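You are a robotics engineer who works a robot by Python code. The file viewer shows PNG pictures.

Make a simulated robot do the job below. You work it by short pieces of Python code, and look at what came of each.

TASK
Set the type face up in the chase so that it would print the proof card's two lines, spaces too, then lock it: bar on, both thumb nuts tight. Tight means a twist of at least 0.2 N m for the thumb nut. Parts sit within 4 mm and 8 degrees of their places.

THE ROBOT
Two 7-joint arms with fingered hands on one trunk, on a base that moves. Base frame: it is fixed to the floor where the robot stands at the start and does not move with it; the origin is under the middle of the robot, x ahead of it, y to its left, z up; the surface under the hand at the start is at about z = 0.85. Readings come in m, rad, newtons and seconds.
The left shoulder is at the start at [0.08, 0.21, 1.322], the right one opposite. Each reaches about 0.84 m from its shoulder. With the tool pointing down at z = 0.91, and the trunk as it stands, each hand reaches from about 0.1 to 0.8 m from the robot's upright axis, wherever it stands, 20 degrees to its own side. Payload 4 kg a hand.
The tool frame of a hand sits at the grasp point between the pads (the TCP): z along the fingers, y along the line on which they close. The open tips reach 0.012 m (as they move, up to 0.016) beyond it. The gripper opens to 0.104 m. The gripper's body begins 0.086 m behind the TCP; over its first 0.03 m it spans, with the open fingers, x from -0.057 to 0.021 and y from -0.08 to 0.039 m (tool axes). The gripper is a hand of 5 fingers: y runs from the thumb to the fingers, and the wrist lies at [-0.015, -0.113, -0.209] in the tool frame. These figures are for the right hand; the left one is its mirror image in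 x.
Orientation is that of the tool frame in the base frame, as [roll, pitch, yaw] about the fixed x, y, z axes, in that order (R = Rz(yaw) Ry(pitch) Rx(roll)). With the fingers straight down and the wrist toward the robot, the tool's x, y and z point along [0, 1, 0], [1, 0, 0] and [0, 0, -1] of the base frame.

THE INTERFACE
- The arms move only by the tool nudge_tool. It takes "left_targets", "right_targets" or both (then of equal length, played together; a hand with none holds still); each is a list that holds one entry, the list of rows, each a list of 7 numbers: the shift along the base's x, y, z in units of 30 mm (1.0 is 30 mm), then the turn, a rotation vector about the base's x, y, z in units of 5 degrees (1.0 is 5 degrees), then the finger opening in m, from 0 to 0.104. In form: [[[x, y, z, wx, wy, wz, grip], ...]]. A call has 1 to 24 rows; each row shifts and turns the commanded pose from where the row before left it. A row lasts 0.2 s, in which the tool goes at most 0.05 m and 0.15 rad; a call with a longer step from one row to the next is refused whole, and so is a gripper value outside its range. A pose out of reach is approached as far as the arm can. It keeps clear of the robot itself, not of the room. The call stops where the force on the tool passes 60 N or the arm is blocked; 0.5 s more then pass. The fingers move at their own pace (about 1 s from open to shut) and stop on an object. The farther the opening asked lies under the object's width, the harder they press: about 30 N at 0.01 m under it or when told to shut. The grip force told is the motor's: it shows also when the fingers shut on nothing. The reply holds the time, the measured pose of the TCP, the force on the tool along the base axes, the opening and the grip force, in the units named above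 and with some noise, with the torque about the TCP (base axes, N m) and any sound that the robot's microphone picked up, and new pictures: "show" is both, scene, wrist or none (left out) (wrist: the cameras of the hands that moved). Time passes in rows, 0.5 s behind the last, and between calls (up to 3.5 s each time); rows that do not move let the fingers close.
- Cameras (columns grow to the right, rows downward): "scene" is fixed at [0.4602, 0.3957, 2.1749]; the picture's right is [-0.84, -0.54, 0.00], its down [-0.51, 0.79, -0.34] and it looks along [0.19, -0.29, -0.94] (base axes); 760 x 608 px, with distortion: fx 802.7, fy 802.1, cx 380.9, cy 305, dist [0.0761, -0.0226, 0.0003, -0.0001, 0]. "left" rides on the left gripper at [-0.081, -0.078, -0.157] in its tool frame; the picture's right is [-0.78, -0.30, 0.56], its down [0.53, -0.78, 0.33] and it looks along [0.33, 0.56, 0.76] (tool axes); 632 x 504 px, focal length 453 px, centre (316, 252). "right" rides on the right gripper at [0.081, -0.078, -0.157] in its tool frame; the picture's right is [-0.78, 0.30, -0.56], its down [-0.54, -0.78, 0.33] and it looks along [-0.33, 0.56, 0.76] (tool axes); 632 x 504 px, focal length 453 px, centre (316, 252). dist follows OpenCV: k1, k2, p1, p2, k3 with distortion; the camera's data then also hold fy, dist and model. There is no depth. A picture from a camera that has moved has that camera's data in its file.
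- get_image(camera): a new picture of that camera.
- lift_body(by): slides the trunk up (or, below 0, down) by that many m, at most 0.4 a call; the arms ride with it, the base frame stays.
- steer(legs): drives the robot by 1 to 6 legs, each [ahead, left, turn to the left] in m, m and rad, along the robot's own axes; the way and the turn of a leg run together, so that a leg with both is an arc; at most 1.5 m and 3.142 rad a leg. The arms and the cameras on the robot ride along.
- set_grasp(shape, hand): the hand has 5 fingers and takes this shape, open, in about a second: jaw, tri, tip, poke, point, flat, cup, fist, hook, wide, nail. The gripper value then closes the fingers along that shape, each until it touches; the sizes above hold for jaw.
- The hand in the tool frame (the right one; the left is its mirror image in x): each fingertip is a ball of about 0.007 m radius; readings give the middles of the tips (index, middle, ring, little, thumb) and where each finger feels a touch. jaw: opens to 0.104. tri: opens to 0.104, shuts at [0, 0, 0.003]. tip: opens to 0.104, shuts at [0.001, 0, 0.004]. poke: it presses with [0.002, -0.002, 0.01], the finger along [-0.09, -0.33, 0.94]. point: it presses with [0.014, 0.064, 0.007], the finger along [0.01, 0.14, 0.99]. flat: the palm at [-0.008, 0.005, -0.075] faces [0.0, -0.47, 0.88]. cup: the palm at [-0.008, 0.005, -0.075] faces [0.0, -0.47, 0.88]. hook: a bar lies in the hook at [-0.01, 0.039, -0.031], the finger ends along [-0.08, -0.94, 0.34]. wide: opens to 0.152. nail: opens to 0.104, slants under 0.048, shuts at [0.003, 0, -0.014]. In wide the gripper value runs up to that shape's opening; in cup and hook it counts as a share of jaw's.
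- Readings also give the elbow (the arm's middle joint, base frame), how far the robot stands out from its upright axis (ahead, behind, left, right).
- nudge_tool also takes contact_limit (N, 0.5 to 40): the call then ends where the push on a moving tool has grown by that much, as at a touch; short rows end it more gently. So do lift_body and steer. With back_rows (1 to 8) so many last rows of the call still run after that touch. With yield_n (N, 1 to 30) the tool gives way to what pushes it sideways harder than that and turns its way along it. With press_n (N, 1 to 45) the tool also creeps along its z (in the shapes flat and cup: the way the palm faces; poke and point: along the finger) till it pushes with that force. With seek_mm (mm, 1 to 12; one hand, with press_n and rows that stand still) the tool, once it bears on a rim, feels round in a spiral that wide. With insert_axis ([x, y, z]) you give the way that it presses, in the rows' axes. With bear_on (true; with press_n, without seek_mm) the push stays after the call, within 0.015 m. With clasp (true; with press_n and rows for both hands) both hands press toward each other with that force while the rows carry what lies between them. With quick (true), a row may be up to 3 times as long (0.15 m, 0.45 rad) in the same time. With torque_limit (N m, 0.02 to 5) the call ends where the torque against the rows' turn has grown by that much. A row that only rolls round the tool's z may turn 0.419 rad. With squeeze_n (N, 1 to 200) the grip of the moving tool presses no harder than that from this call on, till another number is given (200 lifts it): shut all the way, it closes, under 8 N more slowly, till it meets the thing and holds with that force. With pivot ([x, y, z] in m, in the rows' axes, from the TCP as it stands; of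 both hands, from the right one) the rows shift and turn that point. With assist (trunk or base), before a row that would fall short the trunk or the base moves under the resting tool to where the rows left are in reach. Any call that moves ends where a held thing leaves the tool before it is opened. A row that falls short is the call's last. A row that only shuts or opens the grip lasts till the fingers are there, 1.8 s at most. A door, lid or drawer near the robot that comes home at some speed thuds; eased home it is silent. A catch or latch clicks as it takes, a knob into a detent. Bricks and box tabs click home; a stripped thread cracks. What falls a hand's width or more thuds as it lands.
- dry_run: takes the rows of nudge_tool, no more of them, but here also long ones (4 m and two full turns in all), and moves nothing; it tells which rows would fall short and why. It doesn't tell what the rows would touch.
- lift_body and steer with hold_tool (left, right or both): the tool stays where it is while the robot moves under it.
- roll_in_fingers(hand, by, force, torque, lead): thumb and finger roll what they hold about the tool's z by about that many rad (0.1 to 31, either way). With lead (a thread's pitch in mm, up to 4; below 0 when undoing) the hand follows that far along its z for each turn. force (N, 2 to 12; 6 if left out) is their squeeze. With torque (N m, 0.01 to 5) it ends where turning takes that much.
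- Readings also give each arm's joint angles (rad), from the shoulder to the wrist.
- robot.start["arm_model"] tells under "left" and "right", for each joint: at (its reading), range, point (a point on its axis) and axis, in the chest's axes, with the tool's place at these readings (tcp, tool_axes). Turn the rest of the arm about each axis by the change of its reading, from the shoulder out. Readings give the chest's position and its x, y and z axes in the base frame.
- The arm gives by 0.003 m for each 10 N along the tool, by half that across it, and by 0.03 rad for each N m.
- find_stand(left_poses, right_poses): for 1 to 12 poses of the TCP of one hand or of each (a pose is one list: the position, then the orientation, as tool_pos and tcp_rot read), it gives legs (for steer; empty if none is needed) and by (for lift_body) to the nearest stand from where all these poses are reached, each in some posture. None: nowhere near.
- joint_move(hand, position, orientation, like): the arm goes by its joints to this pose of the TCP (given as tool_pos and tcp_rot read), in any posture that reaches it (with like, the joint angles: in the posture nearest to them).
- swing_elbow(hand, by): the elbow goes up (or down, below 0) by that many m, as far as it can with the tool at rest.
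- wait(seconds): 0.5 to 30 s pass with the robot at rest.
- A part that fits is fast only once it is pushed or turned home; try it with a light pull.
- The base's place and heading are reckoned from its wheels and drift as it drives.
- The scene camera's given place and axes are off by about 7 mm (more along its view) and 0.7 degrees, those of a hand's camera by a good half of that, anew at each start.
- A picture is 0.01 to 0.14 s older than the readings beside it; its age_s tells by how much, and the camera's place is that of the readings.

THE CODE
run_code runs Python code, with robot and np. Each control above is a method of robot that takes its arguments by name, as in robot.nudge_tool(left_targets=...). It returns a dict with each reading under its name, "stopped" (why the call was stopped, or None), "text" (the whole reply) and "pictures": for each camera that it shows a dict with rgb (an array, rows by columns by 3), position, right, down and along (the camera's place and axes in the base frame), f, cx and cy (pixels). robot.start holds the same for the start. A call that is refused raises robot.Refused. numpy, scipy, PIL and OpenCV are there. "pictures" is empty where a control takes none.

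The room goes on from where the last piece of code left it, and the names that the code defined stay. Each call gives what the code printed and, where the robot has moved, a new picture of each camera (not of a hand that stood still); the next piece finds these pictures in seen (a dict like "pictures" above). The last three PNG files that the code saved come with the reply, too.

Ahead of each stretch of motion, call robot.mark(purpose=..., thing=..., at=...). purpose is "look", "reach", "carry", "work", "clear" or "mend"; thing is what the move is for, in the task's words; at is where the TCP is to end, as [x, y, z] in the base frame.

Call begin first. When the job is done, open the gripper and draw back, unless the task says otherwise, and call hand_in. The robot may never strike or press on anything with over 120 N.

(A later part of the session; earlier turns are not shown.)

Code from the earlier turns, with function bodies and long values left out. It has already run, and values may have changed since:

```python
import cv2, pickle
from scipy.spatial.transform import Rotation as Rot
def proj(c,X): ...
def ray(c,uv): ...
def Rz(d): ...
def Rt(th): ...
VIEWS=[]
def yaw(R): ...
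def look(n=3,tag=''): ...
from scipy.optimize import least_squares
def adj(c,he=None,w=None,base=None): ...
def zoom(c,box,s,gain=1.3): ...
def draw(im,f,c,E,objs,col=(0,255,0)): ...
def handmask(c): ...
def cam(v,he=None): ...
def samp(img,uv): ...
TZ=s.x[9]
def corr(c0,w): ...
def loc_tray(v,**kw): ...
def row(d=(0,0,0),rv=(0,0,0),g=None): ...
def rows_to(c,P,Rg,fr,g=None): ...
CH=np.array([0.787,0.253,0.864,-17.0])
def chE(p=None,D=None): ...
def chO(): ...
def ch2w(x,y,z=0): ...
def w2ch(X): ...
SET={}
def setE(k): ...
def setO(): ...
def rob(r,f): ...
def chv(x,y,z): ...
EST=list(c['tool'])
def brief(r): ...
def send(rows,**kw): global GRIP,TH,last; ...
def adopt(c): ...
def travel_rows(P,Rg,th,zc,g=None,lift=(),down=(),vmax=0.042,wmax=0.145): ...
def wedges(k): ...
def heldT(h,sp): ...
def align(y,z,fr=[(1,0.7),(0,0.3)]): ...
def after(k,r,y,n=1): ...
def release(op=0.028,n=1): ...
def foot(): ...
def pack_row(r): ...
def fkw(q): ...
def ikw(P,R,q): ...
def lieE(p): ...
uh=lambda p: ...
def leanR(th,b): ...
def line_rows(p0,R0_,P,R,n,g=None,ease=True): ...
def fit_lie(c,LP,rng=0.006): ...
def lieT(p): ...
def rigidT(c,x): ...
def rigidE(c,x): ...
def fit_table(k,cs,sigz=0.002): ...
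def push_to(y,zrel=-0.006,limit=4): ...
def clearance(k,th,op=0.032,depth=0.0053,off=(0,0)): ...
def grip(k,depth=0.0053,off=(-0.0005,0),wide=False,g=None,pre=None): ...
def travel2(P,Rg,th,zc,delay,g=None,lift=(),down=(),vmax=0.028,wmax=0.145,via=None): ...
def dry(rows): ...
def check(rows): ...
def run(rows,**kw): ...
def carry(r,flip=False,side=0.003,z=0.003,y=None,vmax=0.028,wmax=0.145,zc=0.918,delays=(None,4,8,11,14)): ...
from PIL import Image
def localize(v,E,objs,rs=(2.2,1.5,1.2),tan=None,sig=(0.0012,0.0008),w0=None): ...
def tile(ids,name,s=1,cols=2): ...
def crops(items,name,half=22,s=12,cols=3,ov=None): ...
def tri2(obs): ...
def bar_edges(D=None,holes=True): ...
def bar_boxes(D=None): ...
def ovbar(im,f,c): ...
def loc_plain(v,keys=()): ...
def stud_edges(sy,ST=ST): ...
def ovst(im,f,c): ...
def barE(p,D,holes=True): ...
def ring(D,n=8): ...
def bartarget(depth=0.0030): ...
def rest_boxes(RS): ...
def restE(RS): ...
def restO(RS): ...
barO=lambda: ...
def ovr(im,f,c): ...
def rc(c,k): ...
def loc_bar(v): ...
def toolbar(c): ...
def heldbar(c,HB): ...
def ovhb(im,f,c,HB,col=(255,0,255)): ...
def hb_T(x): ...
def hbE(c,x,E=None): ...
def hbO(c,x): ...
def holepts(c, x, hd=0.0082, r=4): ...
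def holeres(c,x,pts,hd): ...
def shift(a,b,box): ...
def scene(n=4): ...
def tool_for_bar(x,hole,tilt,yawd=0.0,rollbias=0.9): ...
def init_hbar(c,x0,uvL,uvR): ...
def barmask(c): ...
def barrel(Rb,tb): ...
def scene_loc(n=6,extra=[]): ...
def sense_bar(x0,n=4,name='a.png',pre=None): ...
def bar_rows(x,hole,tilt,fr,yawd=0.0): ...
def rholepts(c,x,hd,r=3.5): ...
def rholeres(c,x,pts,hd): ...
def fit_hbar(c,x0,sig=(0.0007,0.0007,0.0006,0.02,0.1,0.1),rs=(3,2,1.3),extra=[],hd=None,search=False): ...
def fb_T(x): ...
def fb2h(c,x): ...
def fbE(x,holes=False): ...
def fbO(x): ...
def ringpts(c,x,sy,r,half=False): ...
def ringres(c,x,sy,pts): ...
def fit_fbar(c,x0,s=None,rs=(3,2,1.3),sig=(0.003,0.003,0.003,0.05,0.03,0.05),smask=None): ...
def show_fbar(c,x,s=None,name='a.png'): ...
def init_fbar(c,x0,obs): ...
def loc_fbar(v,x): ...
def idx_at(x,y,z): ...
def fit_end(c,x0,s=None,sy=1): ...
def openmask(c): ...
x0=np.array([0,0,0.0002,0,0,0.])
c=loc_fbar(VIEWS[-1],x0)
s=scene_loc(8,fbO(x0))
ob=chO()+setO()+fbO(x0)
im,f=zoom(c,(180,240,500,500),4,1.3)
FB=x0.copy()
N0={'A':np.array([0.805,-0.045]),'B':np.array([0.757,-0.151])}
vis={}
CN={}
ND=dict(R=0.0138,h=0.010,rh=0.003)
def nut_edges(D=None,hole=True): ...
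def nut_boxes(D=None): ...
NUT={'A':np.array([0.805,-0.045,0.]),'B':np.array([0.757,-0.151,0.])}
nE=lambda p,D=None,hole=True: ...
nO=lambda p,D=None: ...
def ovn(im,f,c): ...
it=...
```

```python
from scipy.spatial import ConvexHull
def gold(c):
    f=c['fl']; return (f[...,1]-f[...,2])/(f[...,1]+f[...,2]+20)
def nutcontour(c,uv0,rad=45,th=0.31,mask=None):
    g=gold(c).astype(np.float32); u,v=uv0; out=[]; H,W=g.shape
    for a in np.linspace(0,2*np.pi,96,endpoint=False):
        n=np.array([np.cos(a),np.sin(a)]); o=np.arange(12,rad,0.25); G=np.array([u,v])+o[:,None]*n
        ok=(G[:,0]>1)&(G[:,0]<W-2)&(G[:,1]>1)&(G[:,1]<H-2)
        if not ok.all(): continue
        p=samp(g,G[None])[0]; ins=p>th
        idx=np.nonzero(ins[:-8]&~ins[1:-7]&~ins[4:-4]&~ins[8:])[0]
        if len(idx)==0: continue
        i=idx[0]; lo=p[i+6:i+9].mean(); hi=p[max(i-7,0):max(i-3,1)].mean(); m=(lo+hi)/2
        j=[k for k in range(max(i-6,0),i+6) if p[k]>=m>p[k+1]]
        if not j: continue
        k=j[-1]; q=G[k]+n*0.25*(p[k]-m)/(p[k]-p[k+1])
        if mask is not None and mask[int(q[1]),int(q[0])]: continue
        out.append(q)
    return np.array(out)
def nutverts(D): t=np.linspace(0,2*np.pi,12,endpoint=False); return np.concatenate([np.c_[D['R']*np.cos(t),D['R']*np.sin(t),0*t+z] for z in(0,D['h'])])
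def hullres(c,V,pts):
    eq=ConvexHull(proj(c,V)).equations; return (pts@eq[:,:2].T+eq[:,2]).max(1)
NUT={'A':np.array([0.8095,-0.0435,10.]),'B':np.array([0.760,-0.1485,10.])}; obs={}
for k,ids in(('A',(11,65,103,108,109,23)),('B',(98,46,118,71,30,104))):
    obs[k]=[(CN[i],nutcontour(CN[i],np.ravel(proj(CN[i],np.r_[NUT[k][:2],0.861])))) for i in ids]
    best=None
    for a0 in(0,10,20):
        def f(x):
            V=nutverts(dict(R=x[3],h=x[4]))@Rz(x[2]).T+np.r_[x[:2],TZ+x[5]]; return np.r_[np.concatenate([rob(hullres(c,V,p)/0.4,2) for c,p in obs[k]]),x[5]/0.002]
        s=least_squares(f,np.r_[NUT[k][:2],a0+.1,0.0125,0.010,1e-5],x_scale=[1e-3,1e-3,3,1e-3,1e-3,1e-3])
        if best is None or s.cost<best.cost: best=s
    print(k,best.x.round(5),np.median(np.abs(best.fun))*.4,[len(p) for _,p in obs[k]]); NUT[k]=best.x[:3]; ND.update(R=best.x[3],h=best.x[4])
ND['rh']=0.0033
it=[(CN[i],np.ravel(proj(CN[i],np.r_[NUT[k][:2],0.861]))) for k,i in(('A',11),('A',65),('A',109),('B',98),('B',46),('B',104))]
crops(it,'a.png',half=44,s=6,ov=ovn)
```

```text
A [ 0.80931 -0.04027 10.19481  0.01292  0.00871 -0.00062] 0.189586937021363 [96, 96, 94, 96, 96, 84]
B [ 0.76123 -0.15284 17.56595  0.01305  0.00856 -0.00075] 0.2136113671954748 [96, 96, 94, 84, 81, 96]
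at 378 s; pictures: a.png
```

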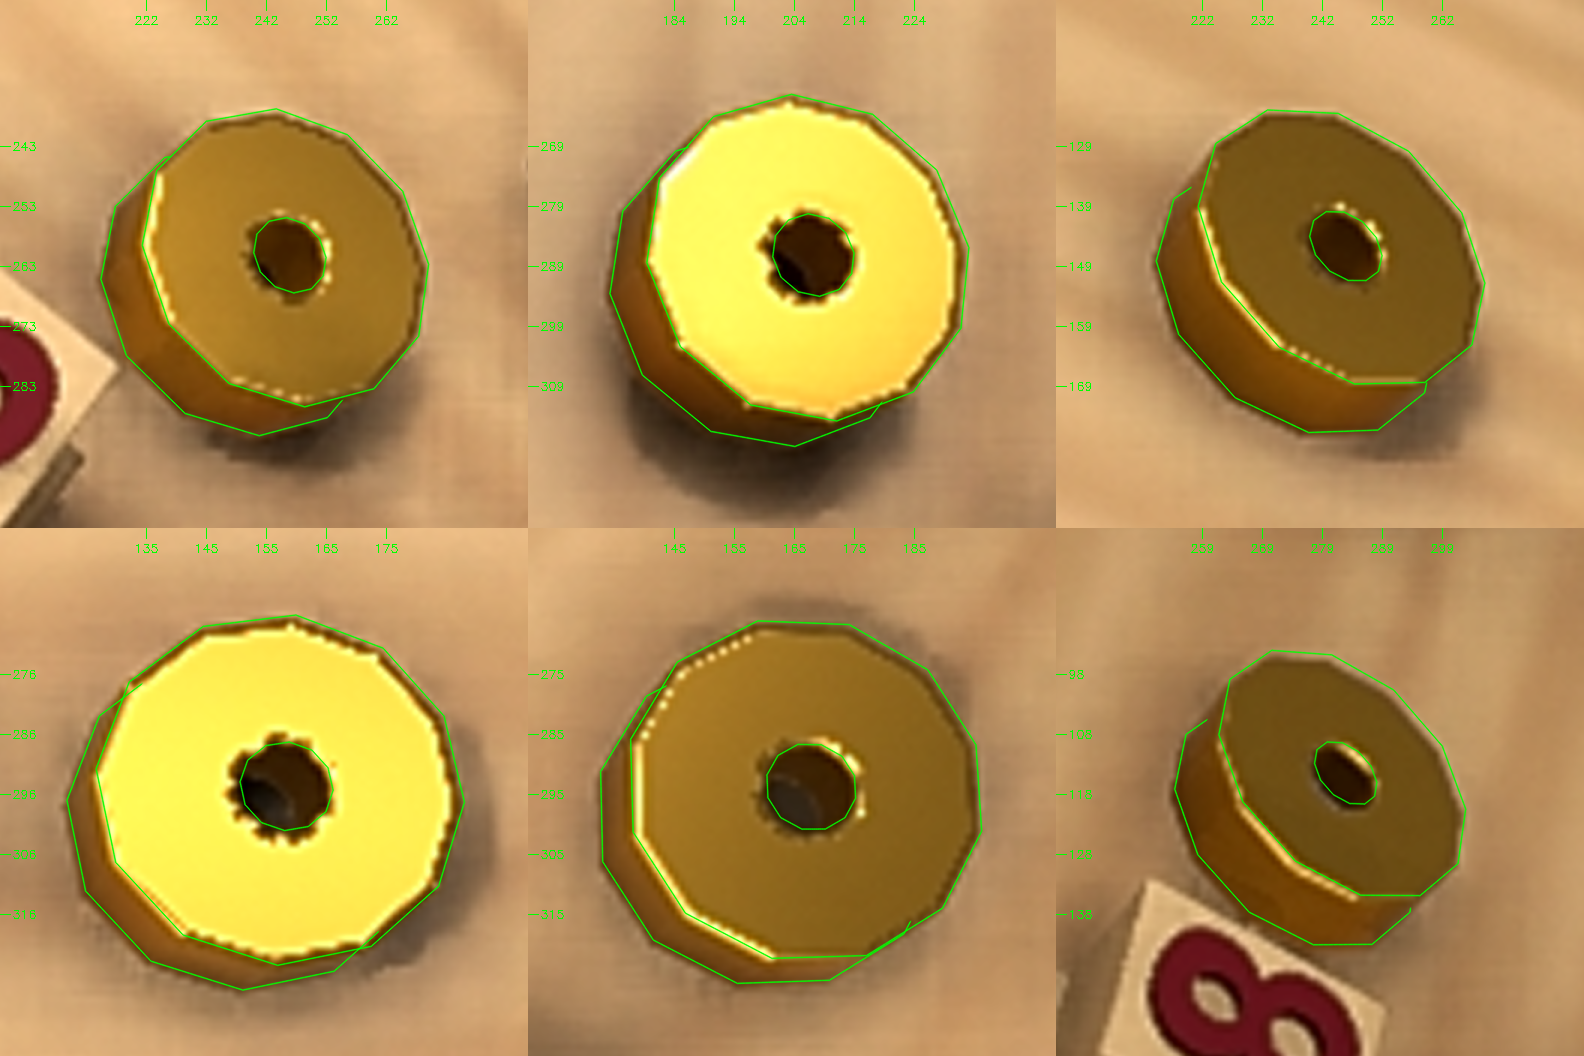

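```python
ND.update(R=0.0128,h=0.0081,rh=0.0034)
robot.mark(purpose='clear',thing='bar',at=(EST[0]+[0,0,0.03]).round(4).tolist())
send([row(chv(1.5,0,8)),row(chv(0,0,15)),row(chv(0,0,7))])
thA=NUT['A'][2]-15; R=Rt(thA)
robot.mark(purpose='reach',thing='thumb nut',at=[round(NUT['A'][0],4),round(NUT['A'][1],4),0.860])
last=robot.set_grasp(shape='nail',hand='right'); brief(last); print(last['right_fingertips'],last['right_tool_pos'],EST[0]); GRIP=0.104
P=np.r_[NUT['A'][:2],0.882]-R@np.array([0.002,0,0])
run(travel_rows(P,R,thA,0.922,0.035,down=(0.008,)))
print(last['right_fingertips'])
v=look(3,'hovernutA'); c=cam(v)
im,f=zoom(c,(130,200,460,490),4,1.2); ovn(im,f,c)
for t in(0,4): cv2.circle(im,tuple(np.ravel(f(proj(c,c['tool'][0]+c['tool'][1]@c['tips'][t]))).astype(int)),3,(255,0,0),-1)
Image.fromarray(im).save('a.png')
```

```text
t 378.9 F [-0.4, -0.1, -0.4] w 0.0255 gf 0.0 stop None q [0.26, 0.51, -1.14, 1.55, -0.18, -1.66, 1.38]
  t 379.8 F [-0.4, 0.3, 0.1] w 0.0988 gf 0.0 stop None q [0.26, 0.51, -1.14, 1.55, -0.18, -1.66, 1.38]
[[0.0002, 0.0575, 0.003], [-0.0092, -0.0039, -0.0471], [-0.0253, -0.007, -0.0549], [-0.0358, -0.0096, -0.0604], [0.001, -0.0579, 0.0028]] [0.8123, 0.3562, 0.9187] [0.81241457 0.35677515 0.91845667]
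  t 382.7 F [0.8, 0.2, 0.1] w 0.0354 gf 0.0 stop None q [1.53, 0.1, -0.71, 1.67, 0.37, -1.16, -0.52]
[[0.002, 0.025, -0.0145], [-0.0092, -0.0039, -0.0471], [-0.0253, -0.007, -0.0549], [-0.0371, -0.0089, -0.0612], [0.0016, -0.0252, -0.0154]]
at 383 s; pictures: scene, right, a.png
```

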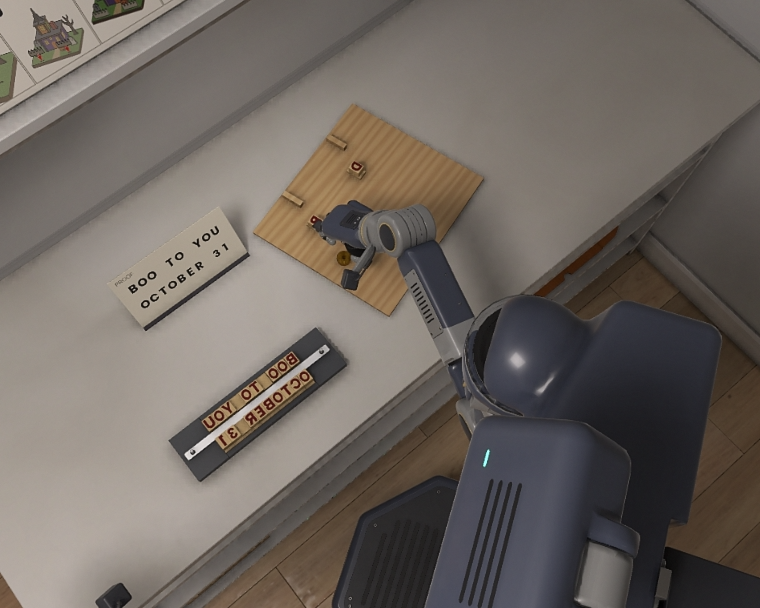

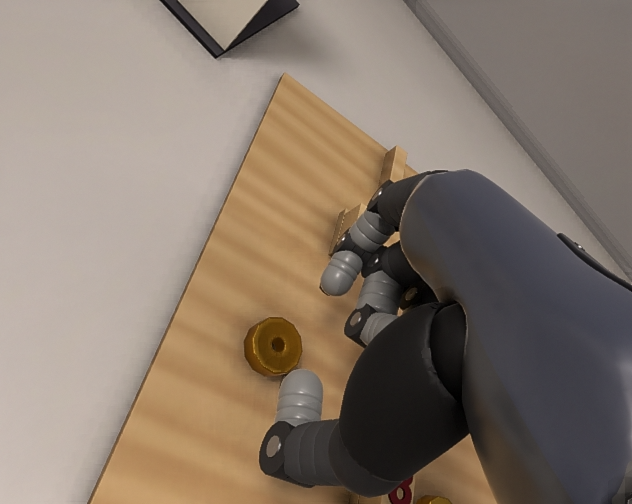

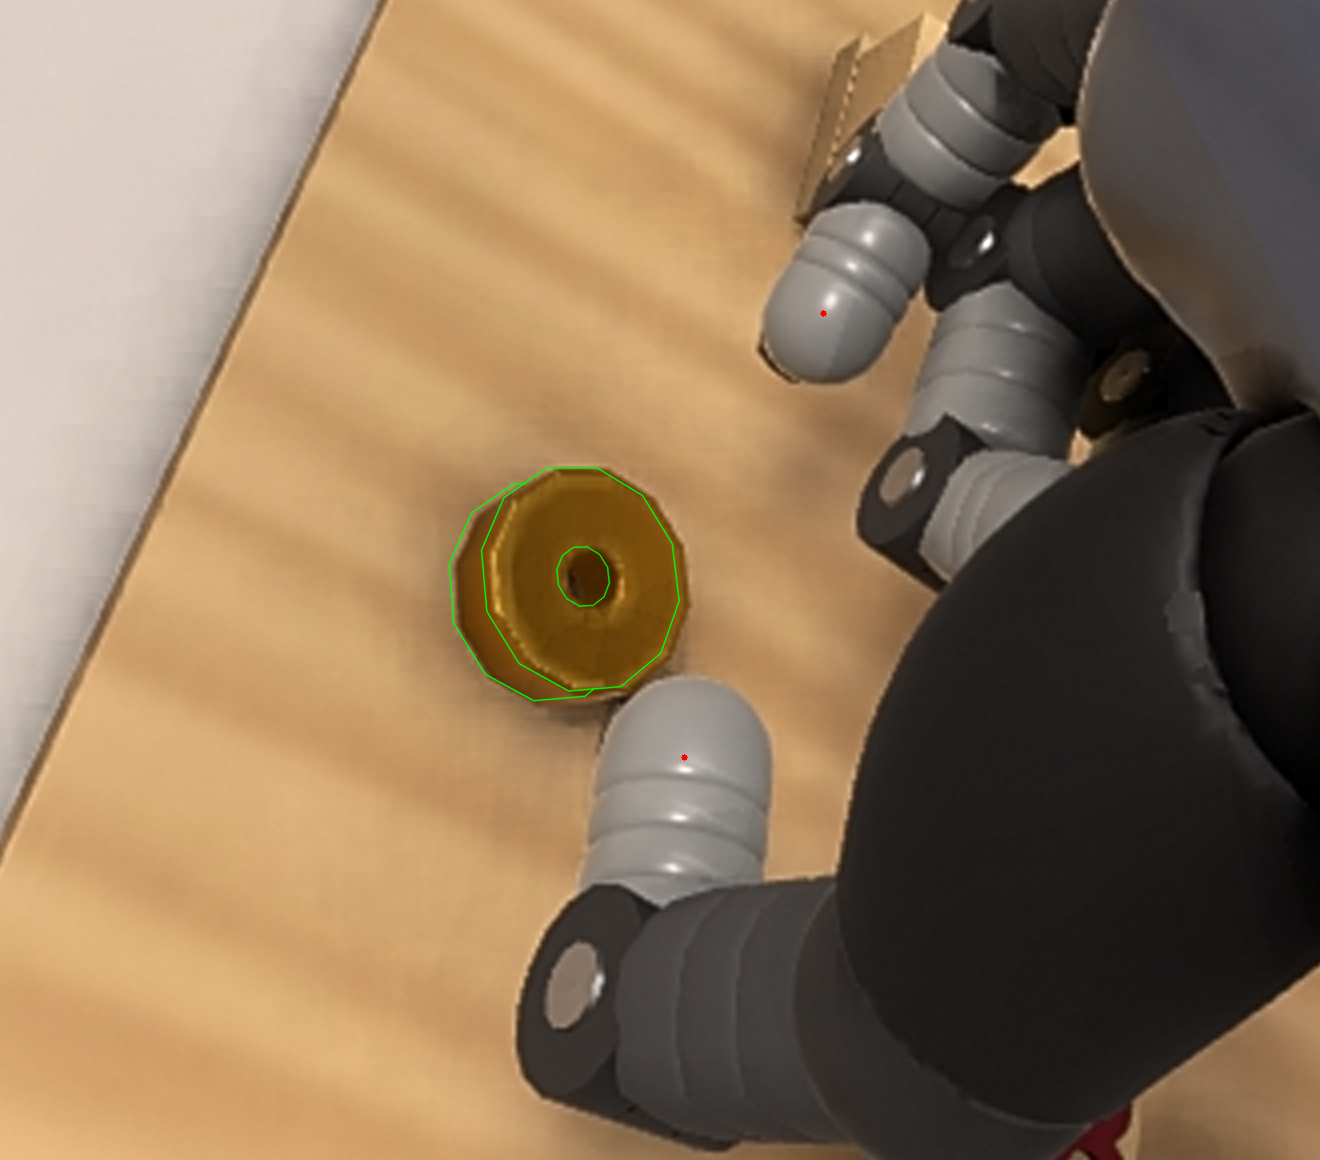

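```python
def tipmask(c,r=23):
    m=np.zeros((504,632),np.uint8); p,R=c['tool']
    for t,rr in((0,r-4),(4,r+2)):
        sg=1 if t==0 else -1
        for k in np.linspace(0,0.02,6):
            uv=np.ravel(proj(c,p+R@(c['tips'][t]+[0,sg*k*0.8,-k*0.6]))); cv2.circle(m,(int(uv[0]),int(uv[1])),rr,1,-1)
    return m
NV=lambda:nutverts(dict(R=0.01298,h=0.0086))-[0,0,0.0006]
def loc_nut(v,k):
    c0=cam(v); V=NV()@Rz(NUT[k][2]).T+np.r_[NUT[k][:2],TZ]; pts=nutcontour(c0,np.ravel(proj(c0,V.mean(0))),mask=tipmask(c0))
    s=least_squares(lambda w:np.r_[rob(hullres(adj(c0,None,np.r_[w,0,0,0]),V,pts)/0.5,2),w/0.0012],np.zeros(3),x_scale=1e-3)
    c=corr(c0,np.r_[s.x,0,0,0]); print('  locnut',(s.x*1000).round(1),len(pts),round(np.median(np.abs(s.fun))*.5,2)); return c
c=loc_nut(VIEWS[-1],'A'); adopt(c)
MID=np.array([0.0020,-0.0001,-0.0150]); R=Rt(thA); P=np.r_[NUT['A'][:2],TZ+0.0125]-R@MID
send(rows_to({'tool':EST},P,R,[(0.7,0.3),(0.3,0.4),(0,0.22),(0,0.08)]),contact_limit=4)
v=look(2,'prenutA'); c=loc_nut(v,'A'); adopt(c); print('nut centre in tool',(EST[1].T@(np.r_[NUT['A'][:2],TZ]-EST[0])*1000).round(1),last['right_fingertips'],last.get('right_touch'))
im,f=zoom(c,(200,200,420,470),4,1.2); ovn(im,f,c); Image.fromarray(im).save('a.png')
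```

```text
locnut [-0.4  1.5  0.4] 89 0.15
  moved-vs-told [0.2 0.  0.2] [ 0.06 -0.16  0.13]
  t 384.4 F [-0.9, 0.4, 0.3] w 0.0354 gf 0.1 stop None q [1.53, 0.07, -0.7, 1.59, 0.38, -1.08, -0.56]
  locnut [0.3 1.2 0.5] 89 0.22
  moved-vs-told [ 0.8 -0.6 -1.1] [-0.02 -0.19  0.05]
nut centre in tool [ 2.5 -1.  -3.6] [[0.002, 0.025, -0.0145], [-0.0092, -0.0039, -0.0471], [-0.0253, -0.007, -0.0549], [-0.0371, -0.0089, -0.0612], [0.0016, -0.0252, -0.0154]] None
at 384 s; pictures: scene, right, a.png
```

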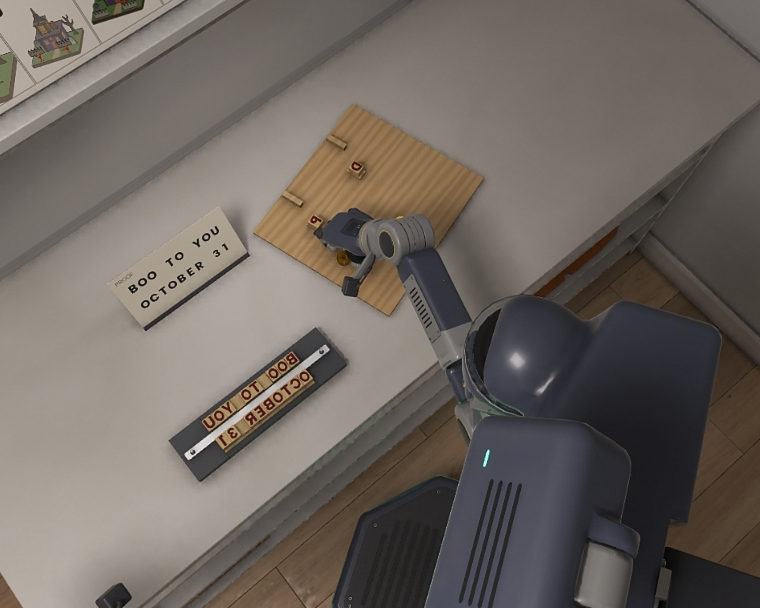

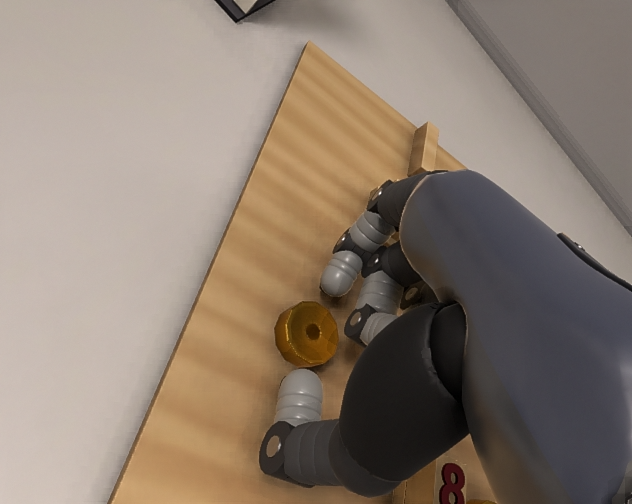

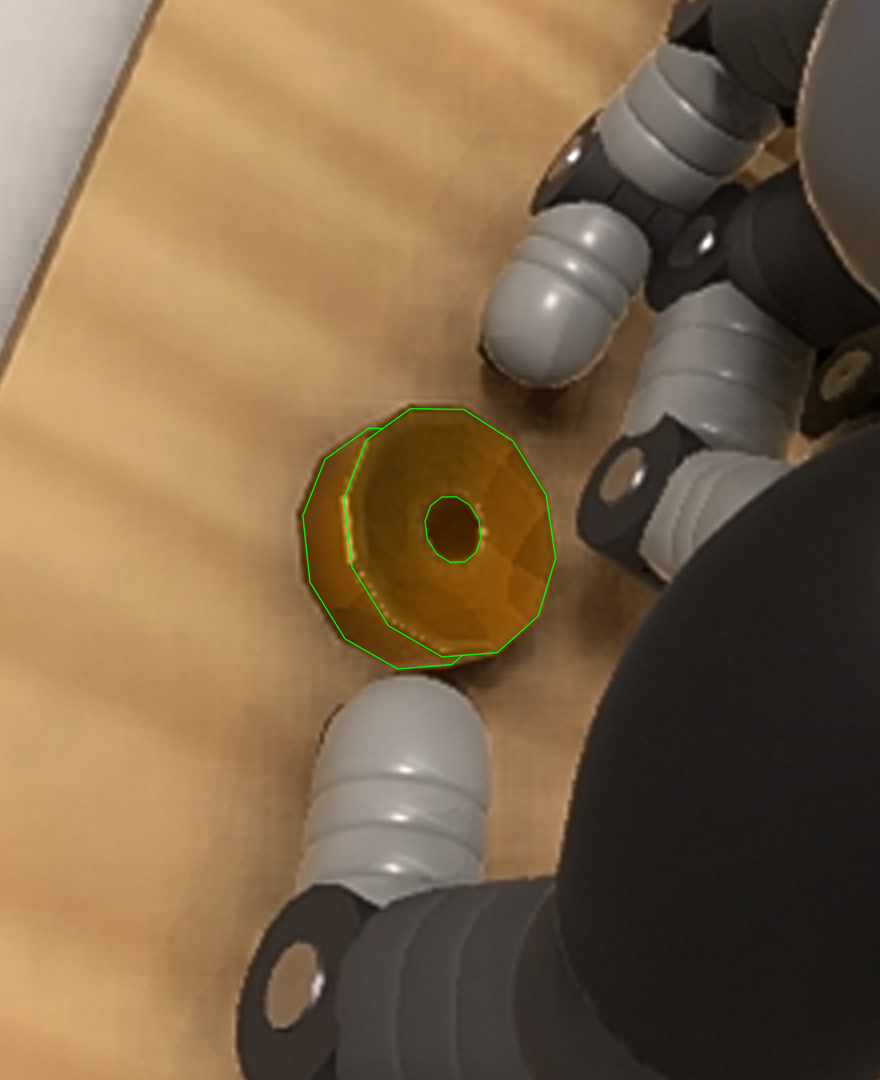

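```python
d=EST[1]@np.array([0.0005,-0.0008,0.0015])
send([row(d),row(),row(),row()],press_n=3)
print(last['right_fingertips'][0],last['right_fingertips'][4],last.get('right_touch'))
send([row(g=0.014)],press_n=3,squeeze_n=5)
print(last['right_fingertips'][0],last['right_fingertips'][4],last.get('right_touch'))
v=look(3,'gripnutA'); c=loc_nut(v,'A'); adopt(c); print('nut centre in tool',(EST[1].T@(np.r_[NUT['A'][:2],TZ]-EST[0])*1000).round(1))
im,f=zoom(c,(230,230,400,440),5,1.4); ovn(im,f,c); Image.fromarray(im).save('a.png')
```

```text
t 385.5 F [1.1, -0.2, 2.9] w 0.0355 gf 0.2 stop None q [1.53, 0.06, -0.7, 1.58, 0.38, -1.06, -0.58]
  > right_mean force: [0.32, -0.12, 1.1]
  (estimate reset) [-2.  -1.8 -1.8]
[0.002, 0.025, -0.0145] [0.0016, -0.0252, -0.0154] [[0.0053, 0.0205, -0.0077], None, None, None, None]
  t 386.4 F [-0.7, -0.5, 1.0] w 0.0262 gf 5.2 stop None q [1.53, 0.07, -0.7, 1.57, 0.38, -1.06, -0.57]
  (estimate reset) [ 0.7 -0.6 -2.1]
[0.0035, 0.0195, -0.0152] [0.0022, -0.0186, -0.0161] [[0.0047, 0.0159, -0.0107], None, None, None, [0.0009, -0.0157, -0.0118]]
  locnut [ 2.   0.7 -0.7] 66 0.42
  moved-vs-told [ 2.   1.7 -1.6] [-0.12  0.    0.15]
nut centre in tool [  2.7  -0.9 -10.6]
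at 386 s; pictures: scene, right, a.png
```

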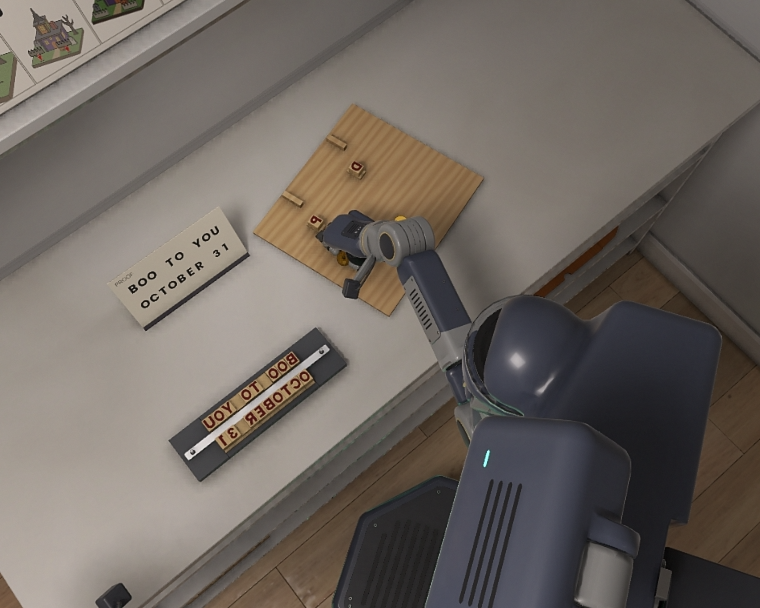

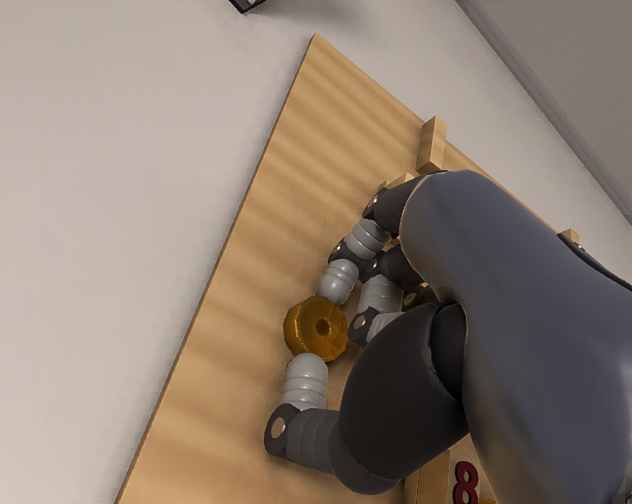

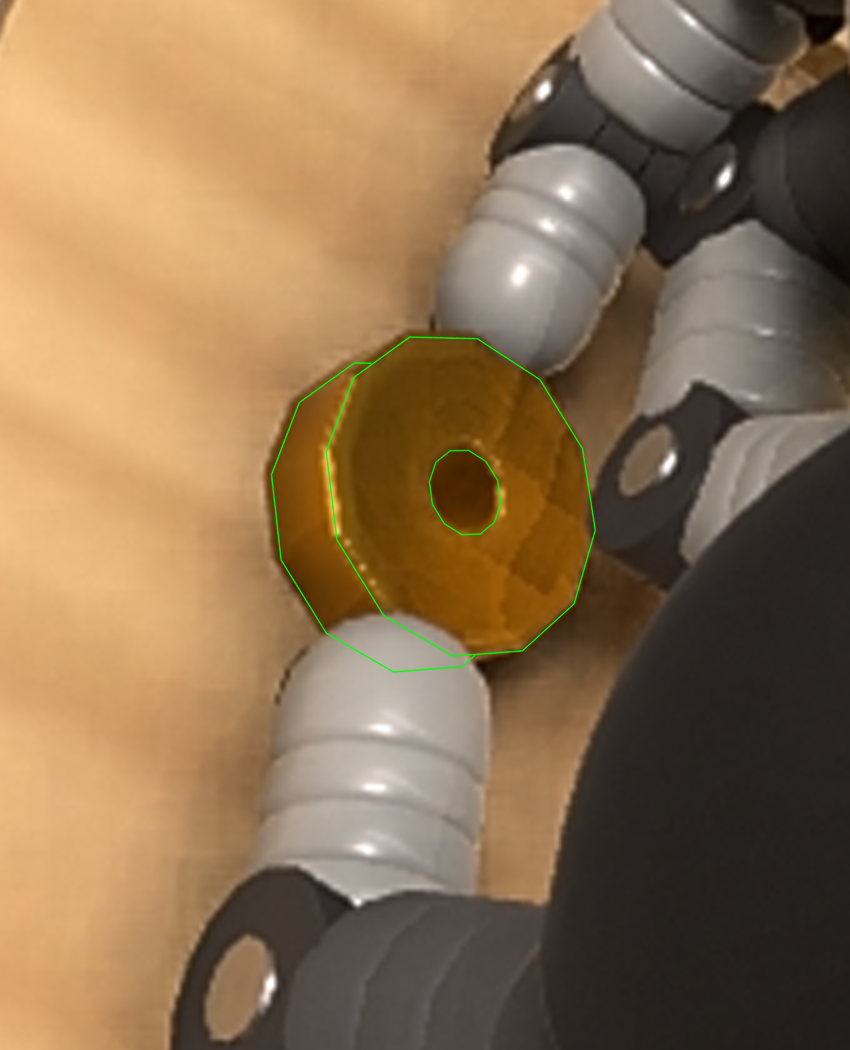

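```python
robot.mark(purpose='carry',thing='thumb nut',at=ch2w(0,0.130,0.004).round(4).tolist())
send([row((0,0,0.008)),row((0,0,0.008))])
print(last['right_fingertips'][0],last['right_fingertips'][4],last.get('right_touch'))
v=look(3,'liftnutA'); c=cam(v)
RN0=np.array([[0,1,0],[1,0,0],[0,0,-1.]])
def hn_T(x): return Rot.from_rotvec([x[3],x[4],0]).as_matrix()@RN0@Rz(np.degrees(x[5])),np.array(x[:3])   # nut's lower centre in tool axes
def hn_world(c,x): R,t=hn_T(x); p,Rt_=c['tool']; return Rt_@R,p+Rt_@t
def nuthole(c,R,t,r=3.5):
    out=[]; C=np.ravel(proj(c,t+R@[0,0,ND['h']]))
    for a in np.linspace(0,2*np.pi,24,endpoint=False):
        uv=np.ravel(proj(c,t+R@[ND['rh']*np.cos(a),ND['rh']*np.sin(a),ND['h']])); n=(uv-C)/np.linalg.norm(uv-C); o=np.arange(-r,r+.01,.25); G=uv+o[:,None]*n
        l=samp(c['fl'][...,1].astype(np.float32),G[None])[0]; ref=np.median(l[-5:]); l=np.minimum(l/ref,1.05); g=l[4:]-l[:-4]; i=int(np.argmax(g))
        if g[i]>0.1: out.append(G[i+2])
    return np.array(out).reshape(-1,2)
def nutholeres(c,R,t,pts):
    if len(pts)==0: return np.zeros(0)
    cl=R.T@(c['position']-t); d=ray(c,pts)@R; X=cl+d*((ND['h']-cl[2])/d[:,2])[:,None]; return (np.hypot(X[:,0],X[:,1])-ND['rh'])/0.00038
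def fit_hnut(c,x0,sig=(0.002,0.002,0.0015,0.08,0.08,0.5),th=0.31,usehole=True):
    x=np.array(x0,float); m=tipmask(c); cv2.circle(m,(365,325),19,1,-1)
    for it in range(2):
        R,t=hn_world(c,x); pts=nutcontour(c,np.ravel(proj(c,t+R@[0,0,0.004])),mask=m,th=th); hp=nuthole(c,R,t) if (it or not usehole is None) and usehole else np.zeros((0,2)); best=None
        for da in((0,0.17,-0.17) if it==0 else (0,)):
            def f(y):
                R,t=hn_world(c,y); return np.r_[rob(hullres(c,NV()@R.T+t,pts)/0.4,1.5),rob(nutholeres(c,R,t,hp)/0.6,1.5)*(1 if it else 0.3),(y-x0)/np.array(sig)]
            s=least_squares(f,x+[1e-6,0,0,0,0,da],x_scale=[1e-3]*3+[.05]*3)
            if best is None or s.cost<best.cost: best=s
        x=best.x
    sd=np.sqrt(np.diag(np.linalg.inv(best.jac.T@best.jac)))
    print('  hnut',(x[:3]*1000).round(2),np.degrees(x[3:]).round(1),'sd',(sd[:3]*1000).round(2),np.degrees(sd[3:]).round(1),len(pts),len(hp),'mad',round(np.median(np.abs(best.fun[:len(pts)]))*.4,2)); return x,pts,hp
def show_hnut(c,x,pts=(),box=(250,250,390,410),s=7,name='a.png',extra=None):
    im,f=zoom(c,box,s,1.5); R,t=hn_world(c,x); draw(im,f,c,nut_edges()@R.T+t,[(R,t,nut_boxes())],(255,0,255))
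    for p in pts: cv2.circle(im,tuple(f(p).astype(int)),1,(0,255,0),-1)
    if extra: extra(im,f,c)
    Image.fromarray(im).save(name)
HN,pts,hp=fit_hnut(c,np.array([0.0027,-0.0003,-0.0090,0,0,np.radians(15)])); show_hnut(c,HN,np.r_[pts,hp])
```

```text
t 387.3 F [0.3, 0.1, -0.9] w 0.0219 gf 4.8 stop None q [1.52, 0.07, -0.69, 1.62, 0.37, -1.11, -0.55]
[0.003, 0.0185, -0.0132] [0.0032, -0.0174, -0.015] [[0.0043, 0.0126, -0.0141], None, None, None, [0.0005, -0.011, -0.0143]]
  hnut [ 1.96  0.96 -6.74] [ 0.6 -1.  15.5] sd [0.2  0.2  0.34] [0.7 0.6 0.9] 60 24 mad 0.14
at 387 s; pictures: scene, right, a.png
```

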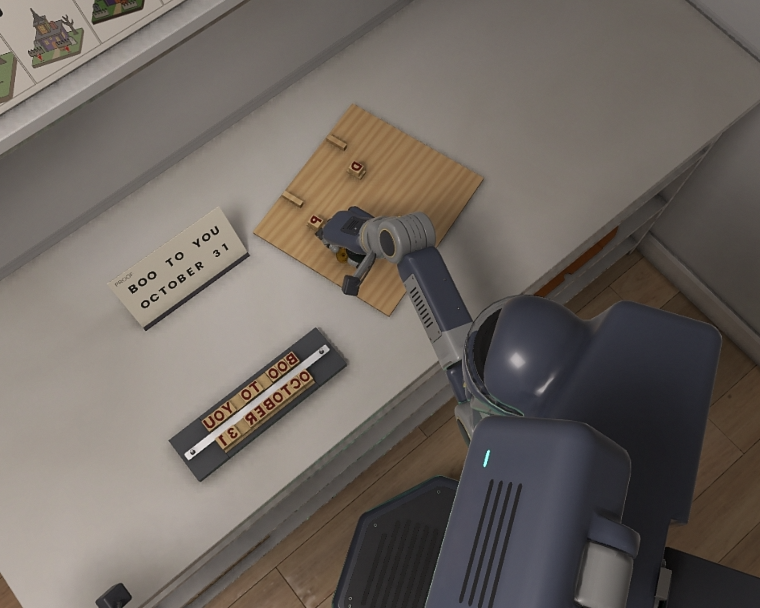

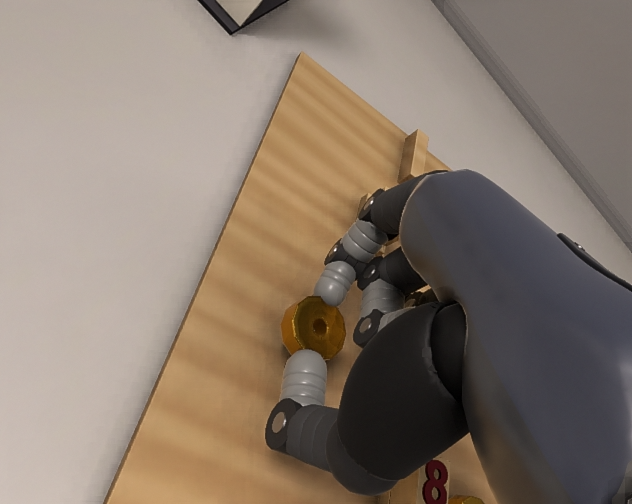

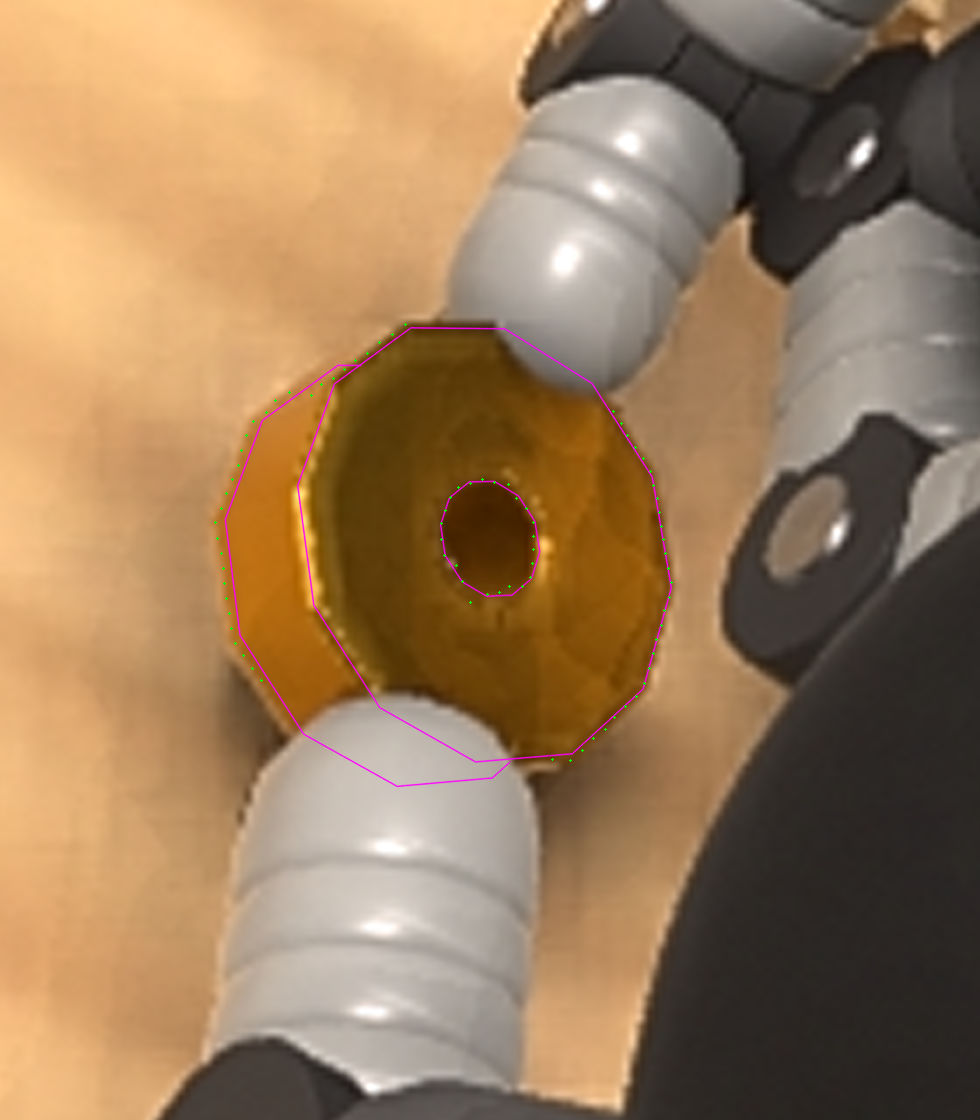

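```python
EST[0]=(EST[0]+c['tool'][0])/2
SY={1:np.array([0.0001,0.1302]),-1:np.array([0.0,-0.1302])}
def tool_for_nut(x,X,th=None):
    Rn,tn=hn_T(np.r_[x[:3],x[3]*0.5,x[4]*0.5,0]); R=Rz(CH[3] if th is None else th)@Rn.T; return ch2w(*X)-R@tn,R
P,R=tool_for_nut(HN,np.r_[SY[1],0.0205]); print(P,EST[0])
lf=0.884-EST[0][2]
rows=travel2(P,R,yaw(R),0.890,0,lift=(0.008,lf-0.008),down=(0.004,0.003),vmax=0.026,wmax=0.02,via=(0.038,0))
print(len(rows),dry(rows))
r=run(rows); assert not r['stopped']
print(last['right_fingertips'][0],last['right_fingertips'][4],last.get('right_touch'),last['right_elbow'])
def loc_end(v,extra=[]):
    c0=cam(v); v['hm']=np.maximum(handmask(c0),tipmask(c0,27)); return localize(v,np.concatenate([chE(),fbE(FB)]+[setE(k) for k in SET]),chO()+setO()+fbO(FB)+extra)
def sense_nut(x0,sy,name='a.png',n=4,**kw):
    v=look(n,'placenut'); c0=cam(v); R,t=hn_world(c0,x0); c=loc_end(v,[(R,t,nut_boxes())]); adopt(c)
    x,pts,hp=fit_hnut(c,x0,**kw); R,t=hn_world(c,x); Rr=Rz(-CH[3])@R
    print('  nut in chase',((w2ch(t)-np.r_[SY[sy],0])*1000).round(2),'tilt',np.degrees([Rr[0,2],Rr[1,2]]).round(1),'heading',round(np.degrees(np.arctan2(Rr[1,0],Rr[0,0]))%30,1))
    def ex(im,f,c):
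        ob=chO()+setO()+fbO(FB)+[(R,t,nut_boxes())]; draw(im,f,c,chE(),ob); draw(im,f,c,fbE(FB),ob); draw(im,f,c,stud_edges(sy,dict(y=0.1302,h=0.0157,r=0.002))[12:],[],(0,255,255))
    show_hnut(c,x,np.r_[pts,hp],box=(200,230,400,430),s=6,name=name,extra=ex); return c,x
c,HN=sense_nut(HN,1)
```

```text
[0.82095845 0.37129662 0.87959759] [ 0.8089798  -0.04324795  0.86208191]
22 every row is in reach
  t 392.2 F [0.0, 1.1, -0.3] w 0.0208 gf 5.0 stop None q [0.17, 0.49, -1.07, 1.4, -0.22, -1.54, 1.43]
[0.003, 0.0185, -0.0132] [0.0032, -0.0174, -0.015] [[0.0028, 0.0124, -0.0137], None, None, None, [0.0014, -0.0117, -0.0129]] [0.5878, 0.1187, 1.0517]
  loc n 95 mad 0.1 dtool [ 0.7 -0.2 -0.3] drot [ 0.   -0.01 -0.01]
  moved-vs-told [-0.8 -0.1  0.8] [-0.08  0.4  -0.08]
  hnut [ 0.34  1.82 -4.31] [ 0.8 -5.1 14. ] sd [0.21 0.23 0.36] [0.9 0.6 0.9] 61 24 mad 0.23
  nut in chase [ 0.15 -1.9  18.86] tilt [0.9 4.8] heading 13.8
at 392 s; pictures: scene, right, a.png
```

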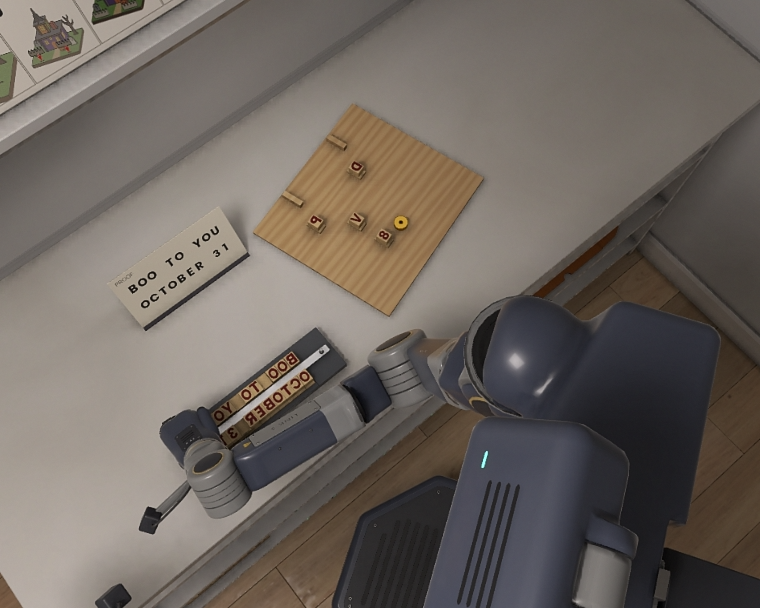

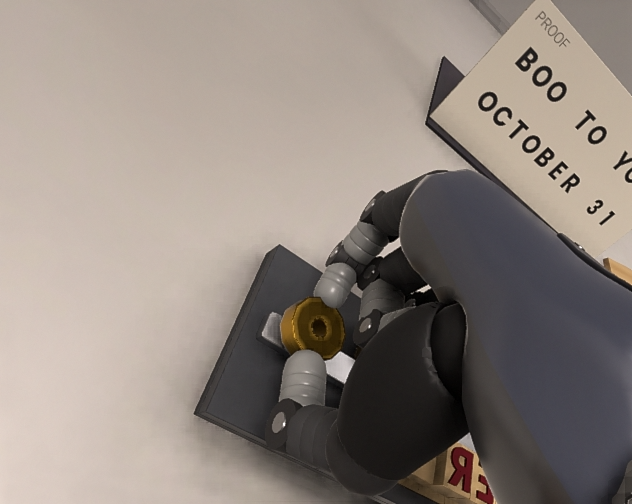

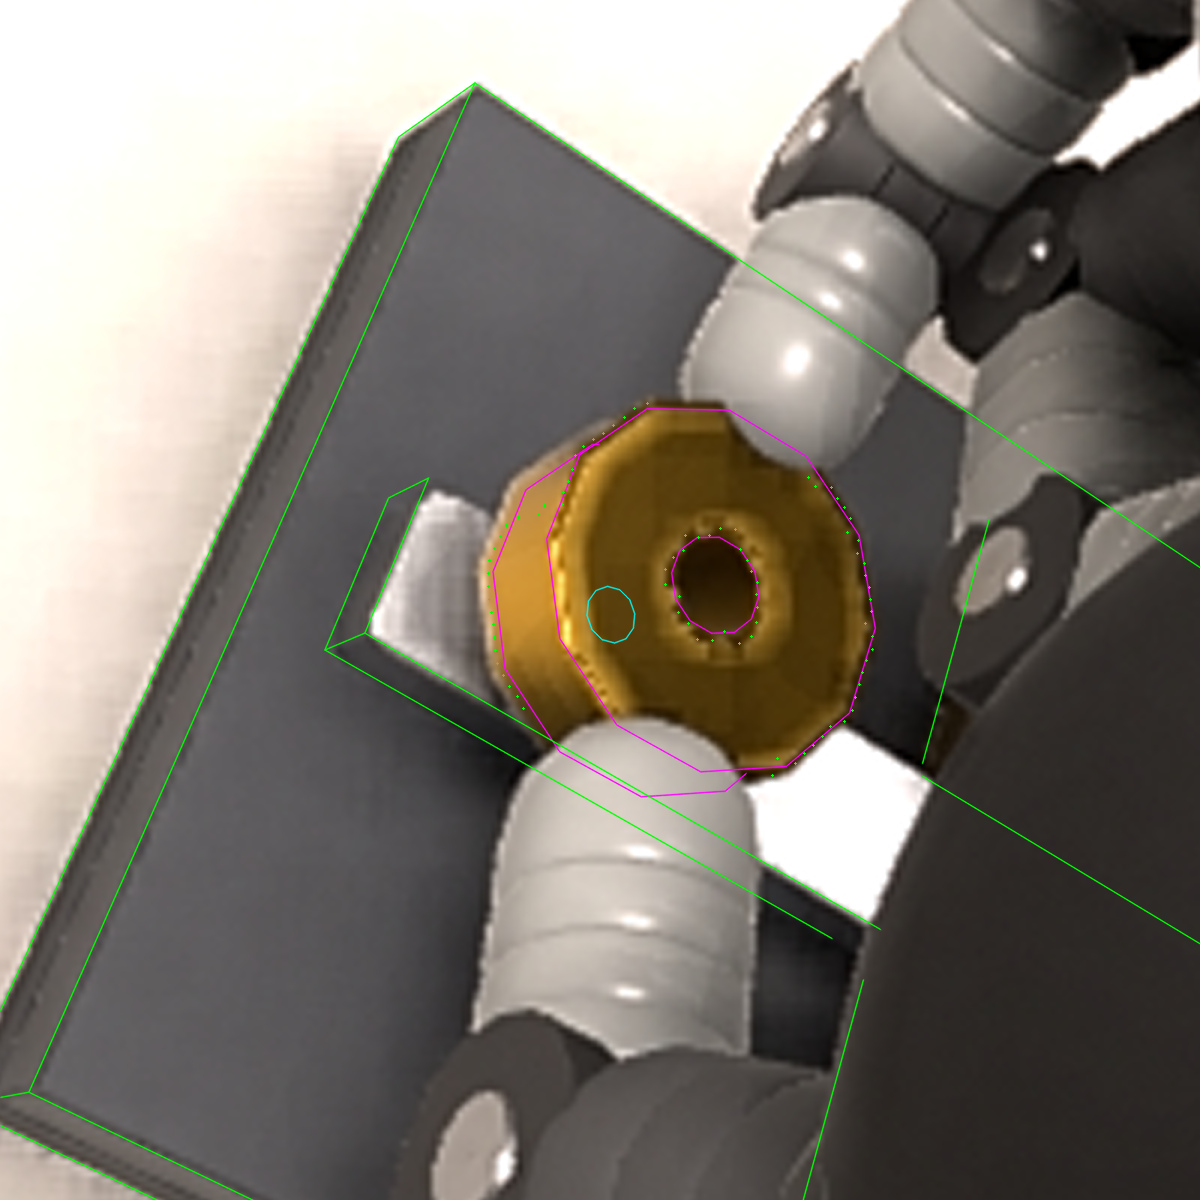

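```python
print(shift(VIEWS[-2],VIEWS[-1],(308,314,332,340)))
HN0=np.array([0.0019,0.0009,-0.0067,0,0,np.radians(15)])
c,HN=sense_nut(HN0,1,th=0.13,sig=(0.002,0.002,0.0006,0.05,0.05,0.5))
```

```text
[-0.31  0.73]
  loc n 92 mad 0.1 dtool [ 0.7 -0.2 -0.3] drot [ 0.   -0.01 -0.01]
  moved-vs-told [-0.  0.  0.] [ 0. -0. -0.]
  hnut [ 1.29  1.1  -5.81] [ 0.2 -4.1 13.3] sd [0.16 0.19 0.29] [0.8 0.6 0.8] 60 24 mad 0.14
  nut in chase [-0.58 -0.95 20.38] tilt [0.3 3.7] heading 13.2
at 392 s; pictures: a.png
```

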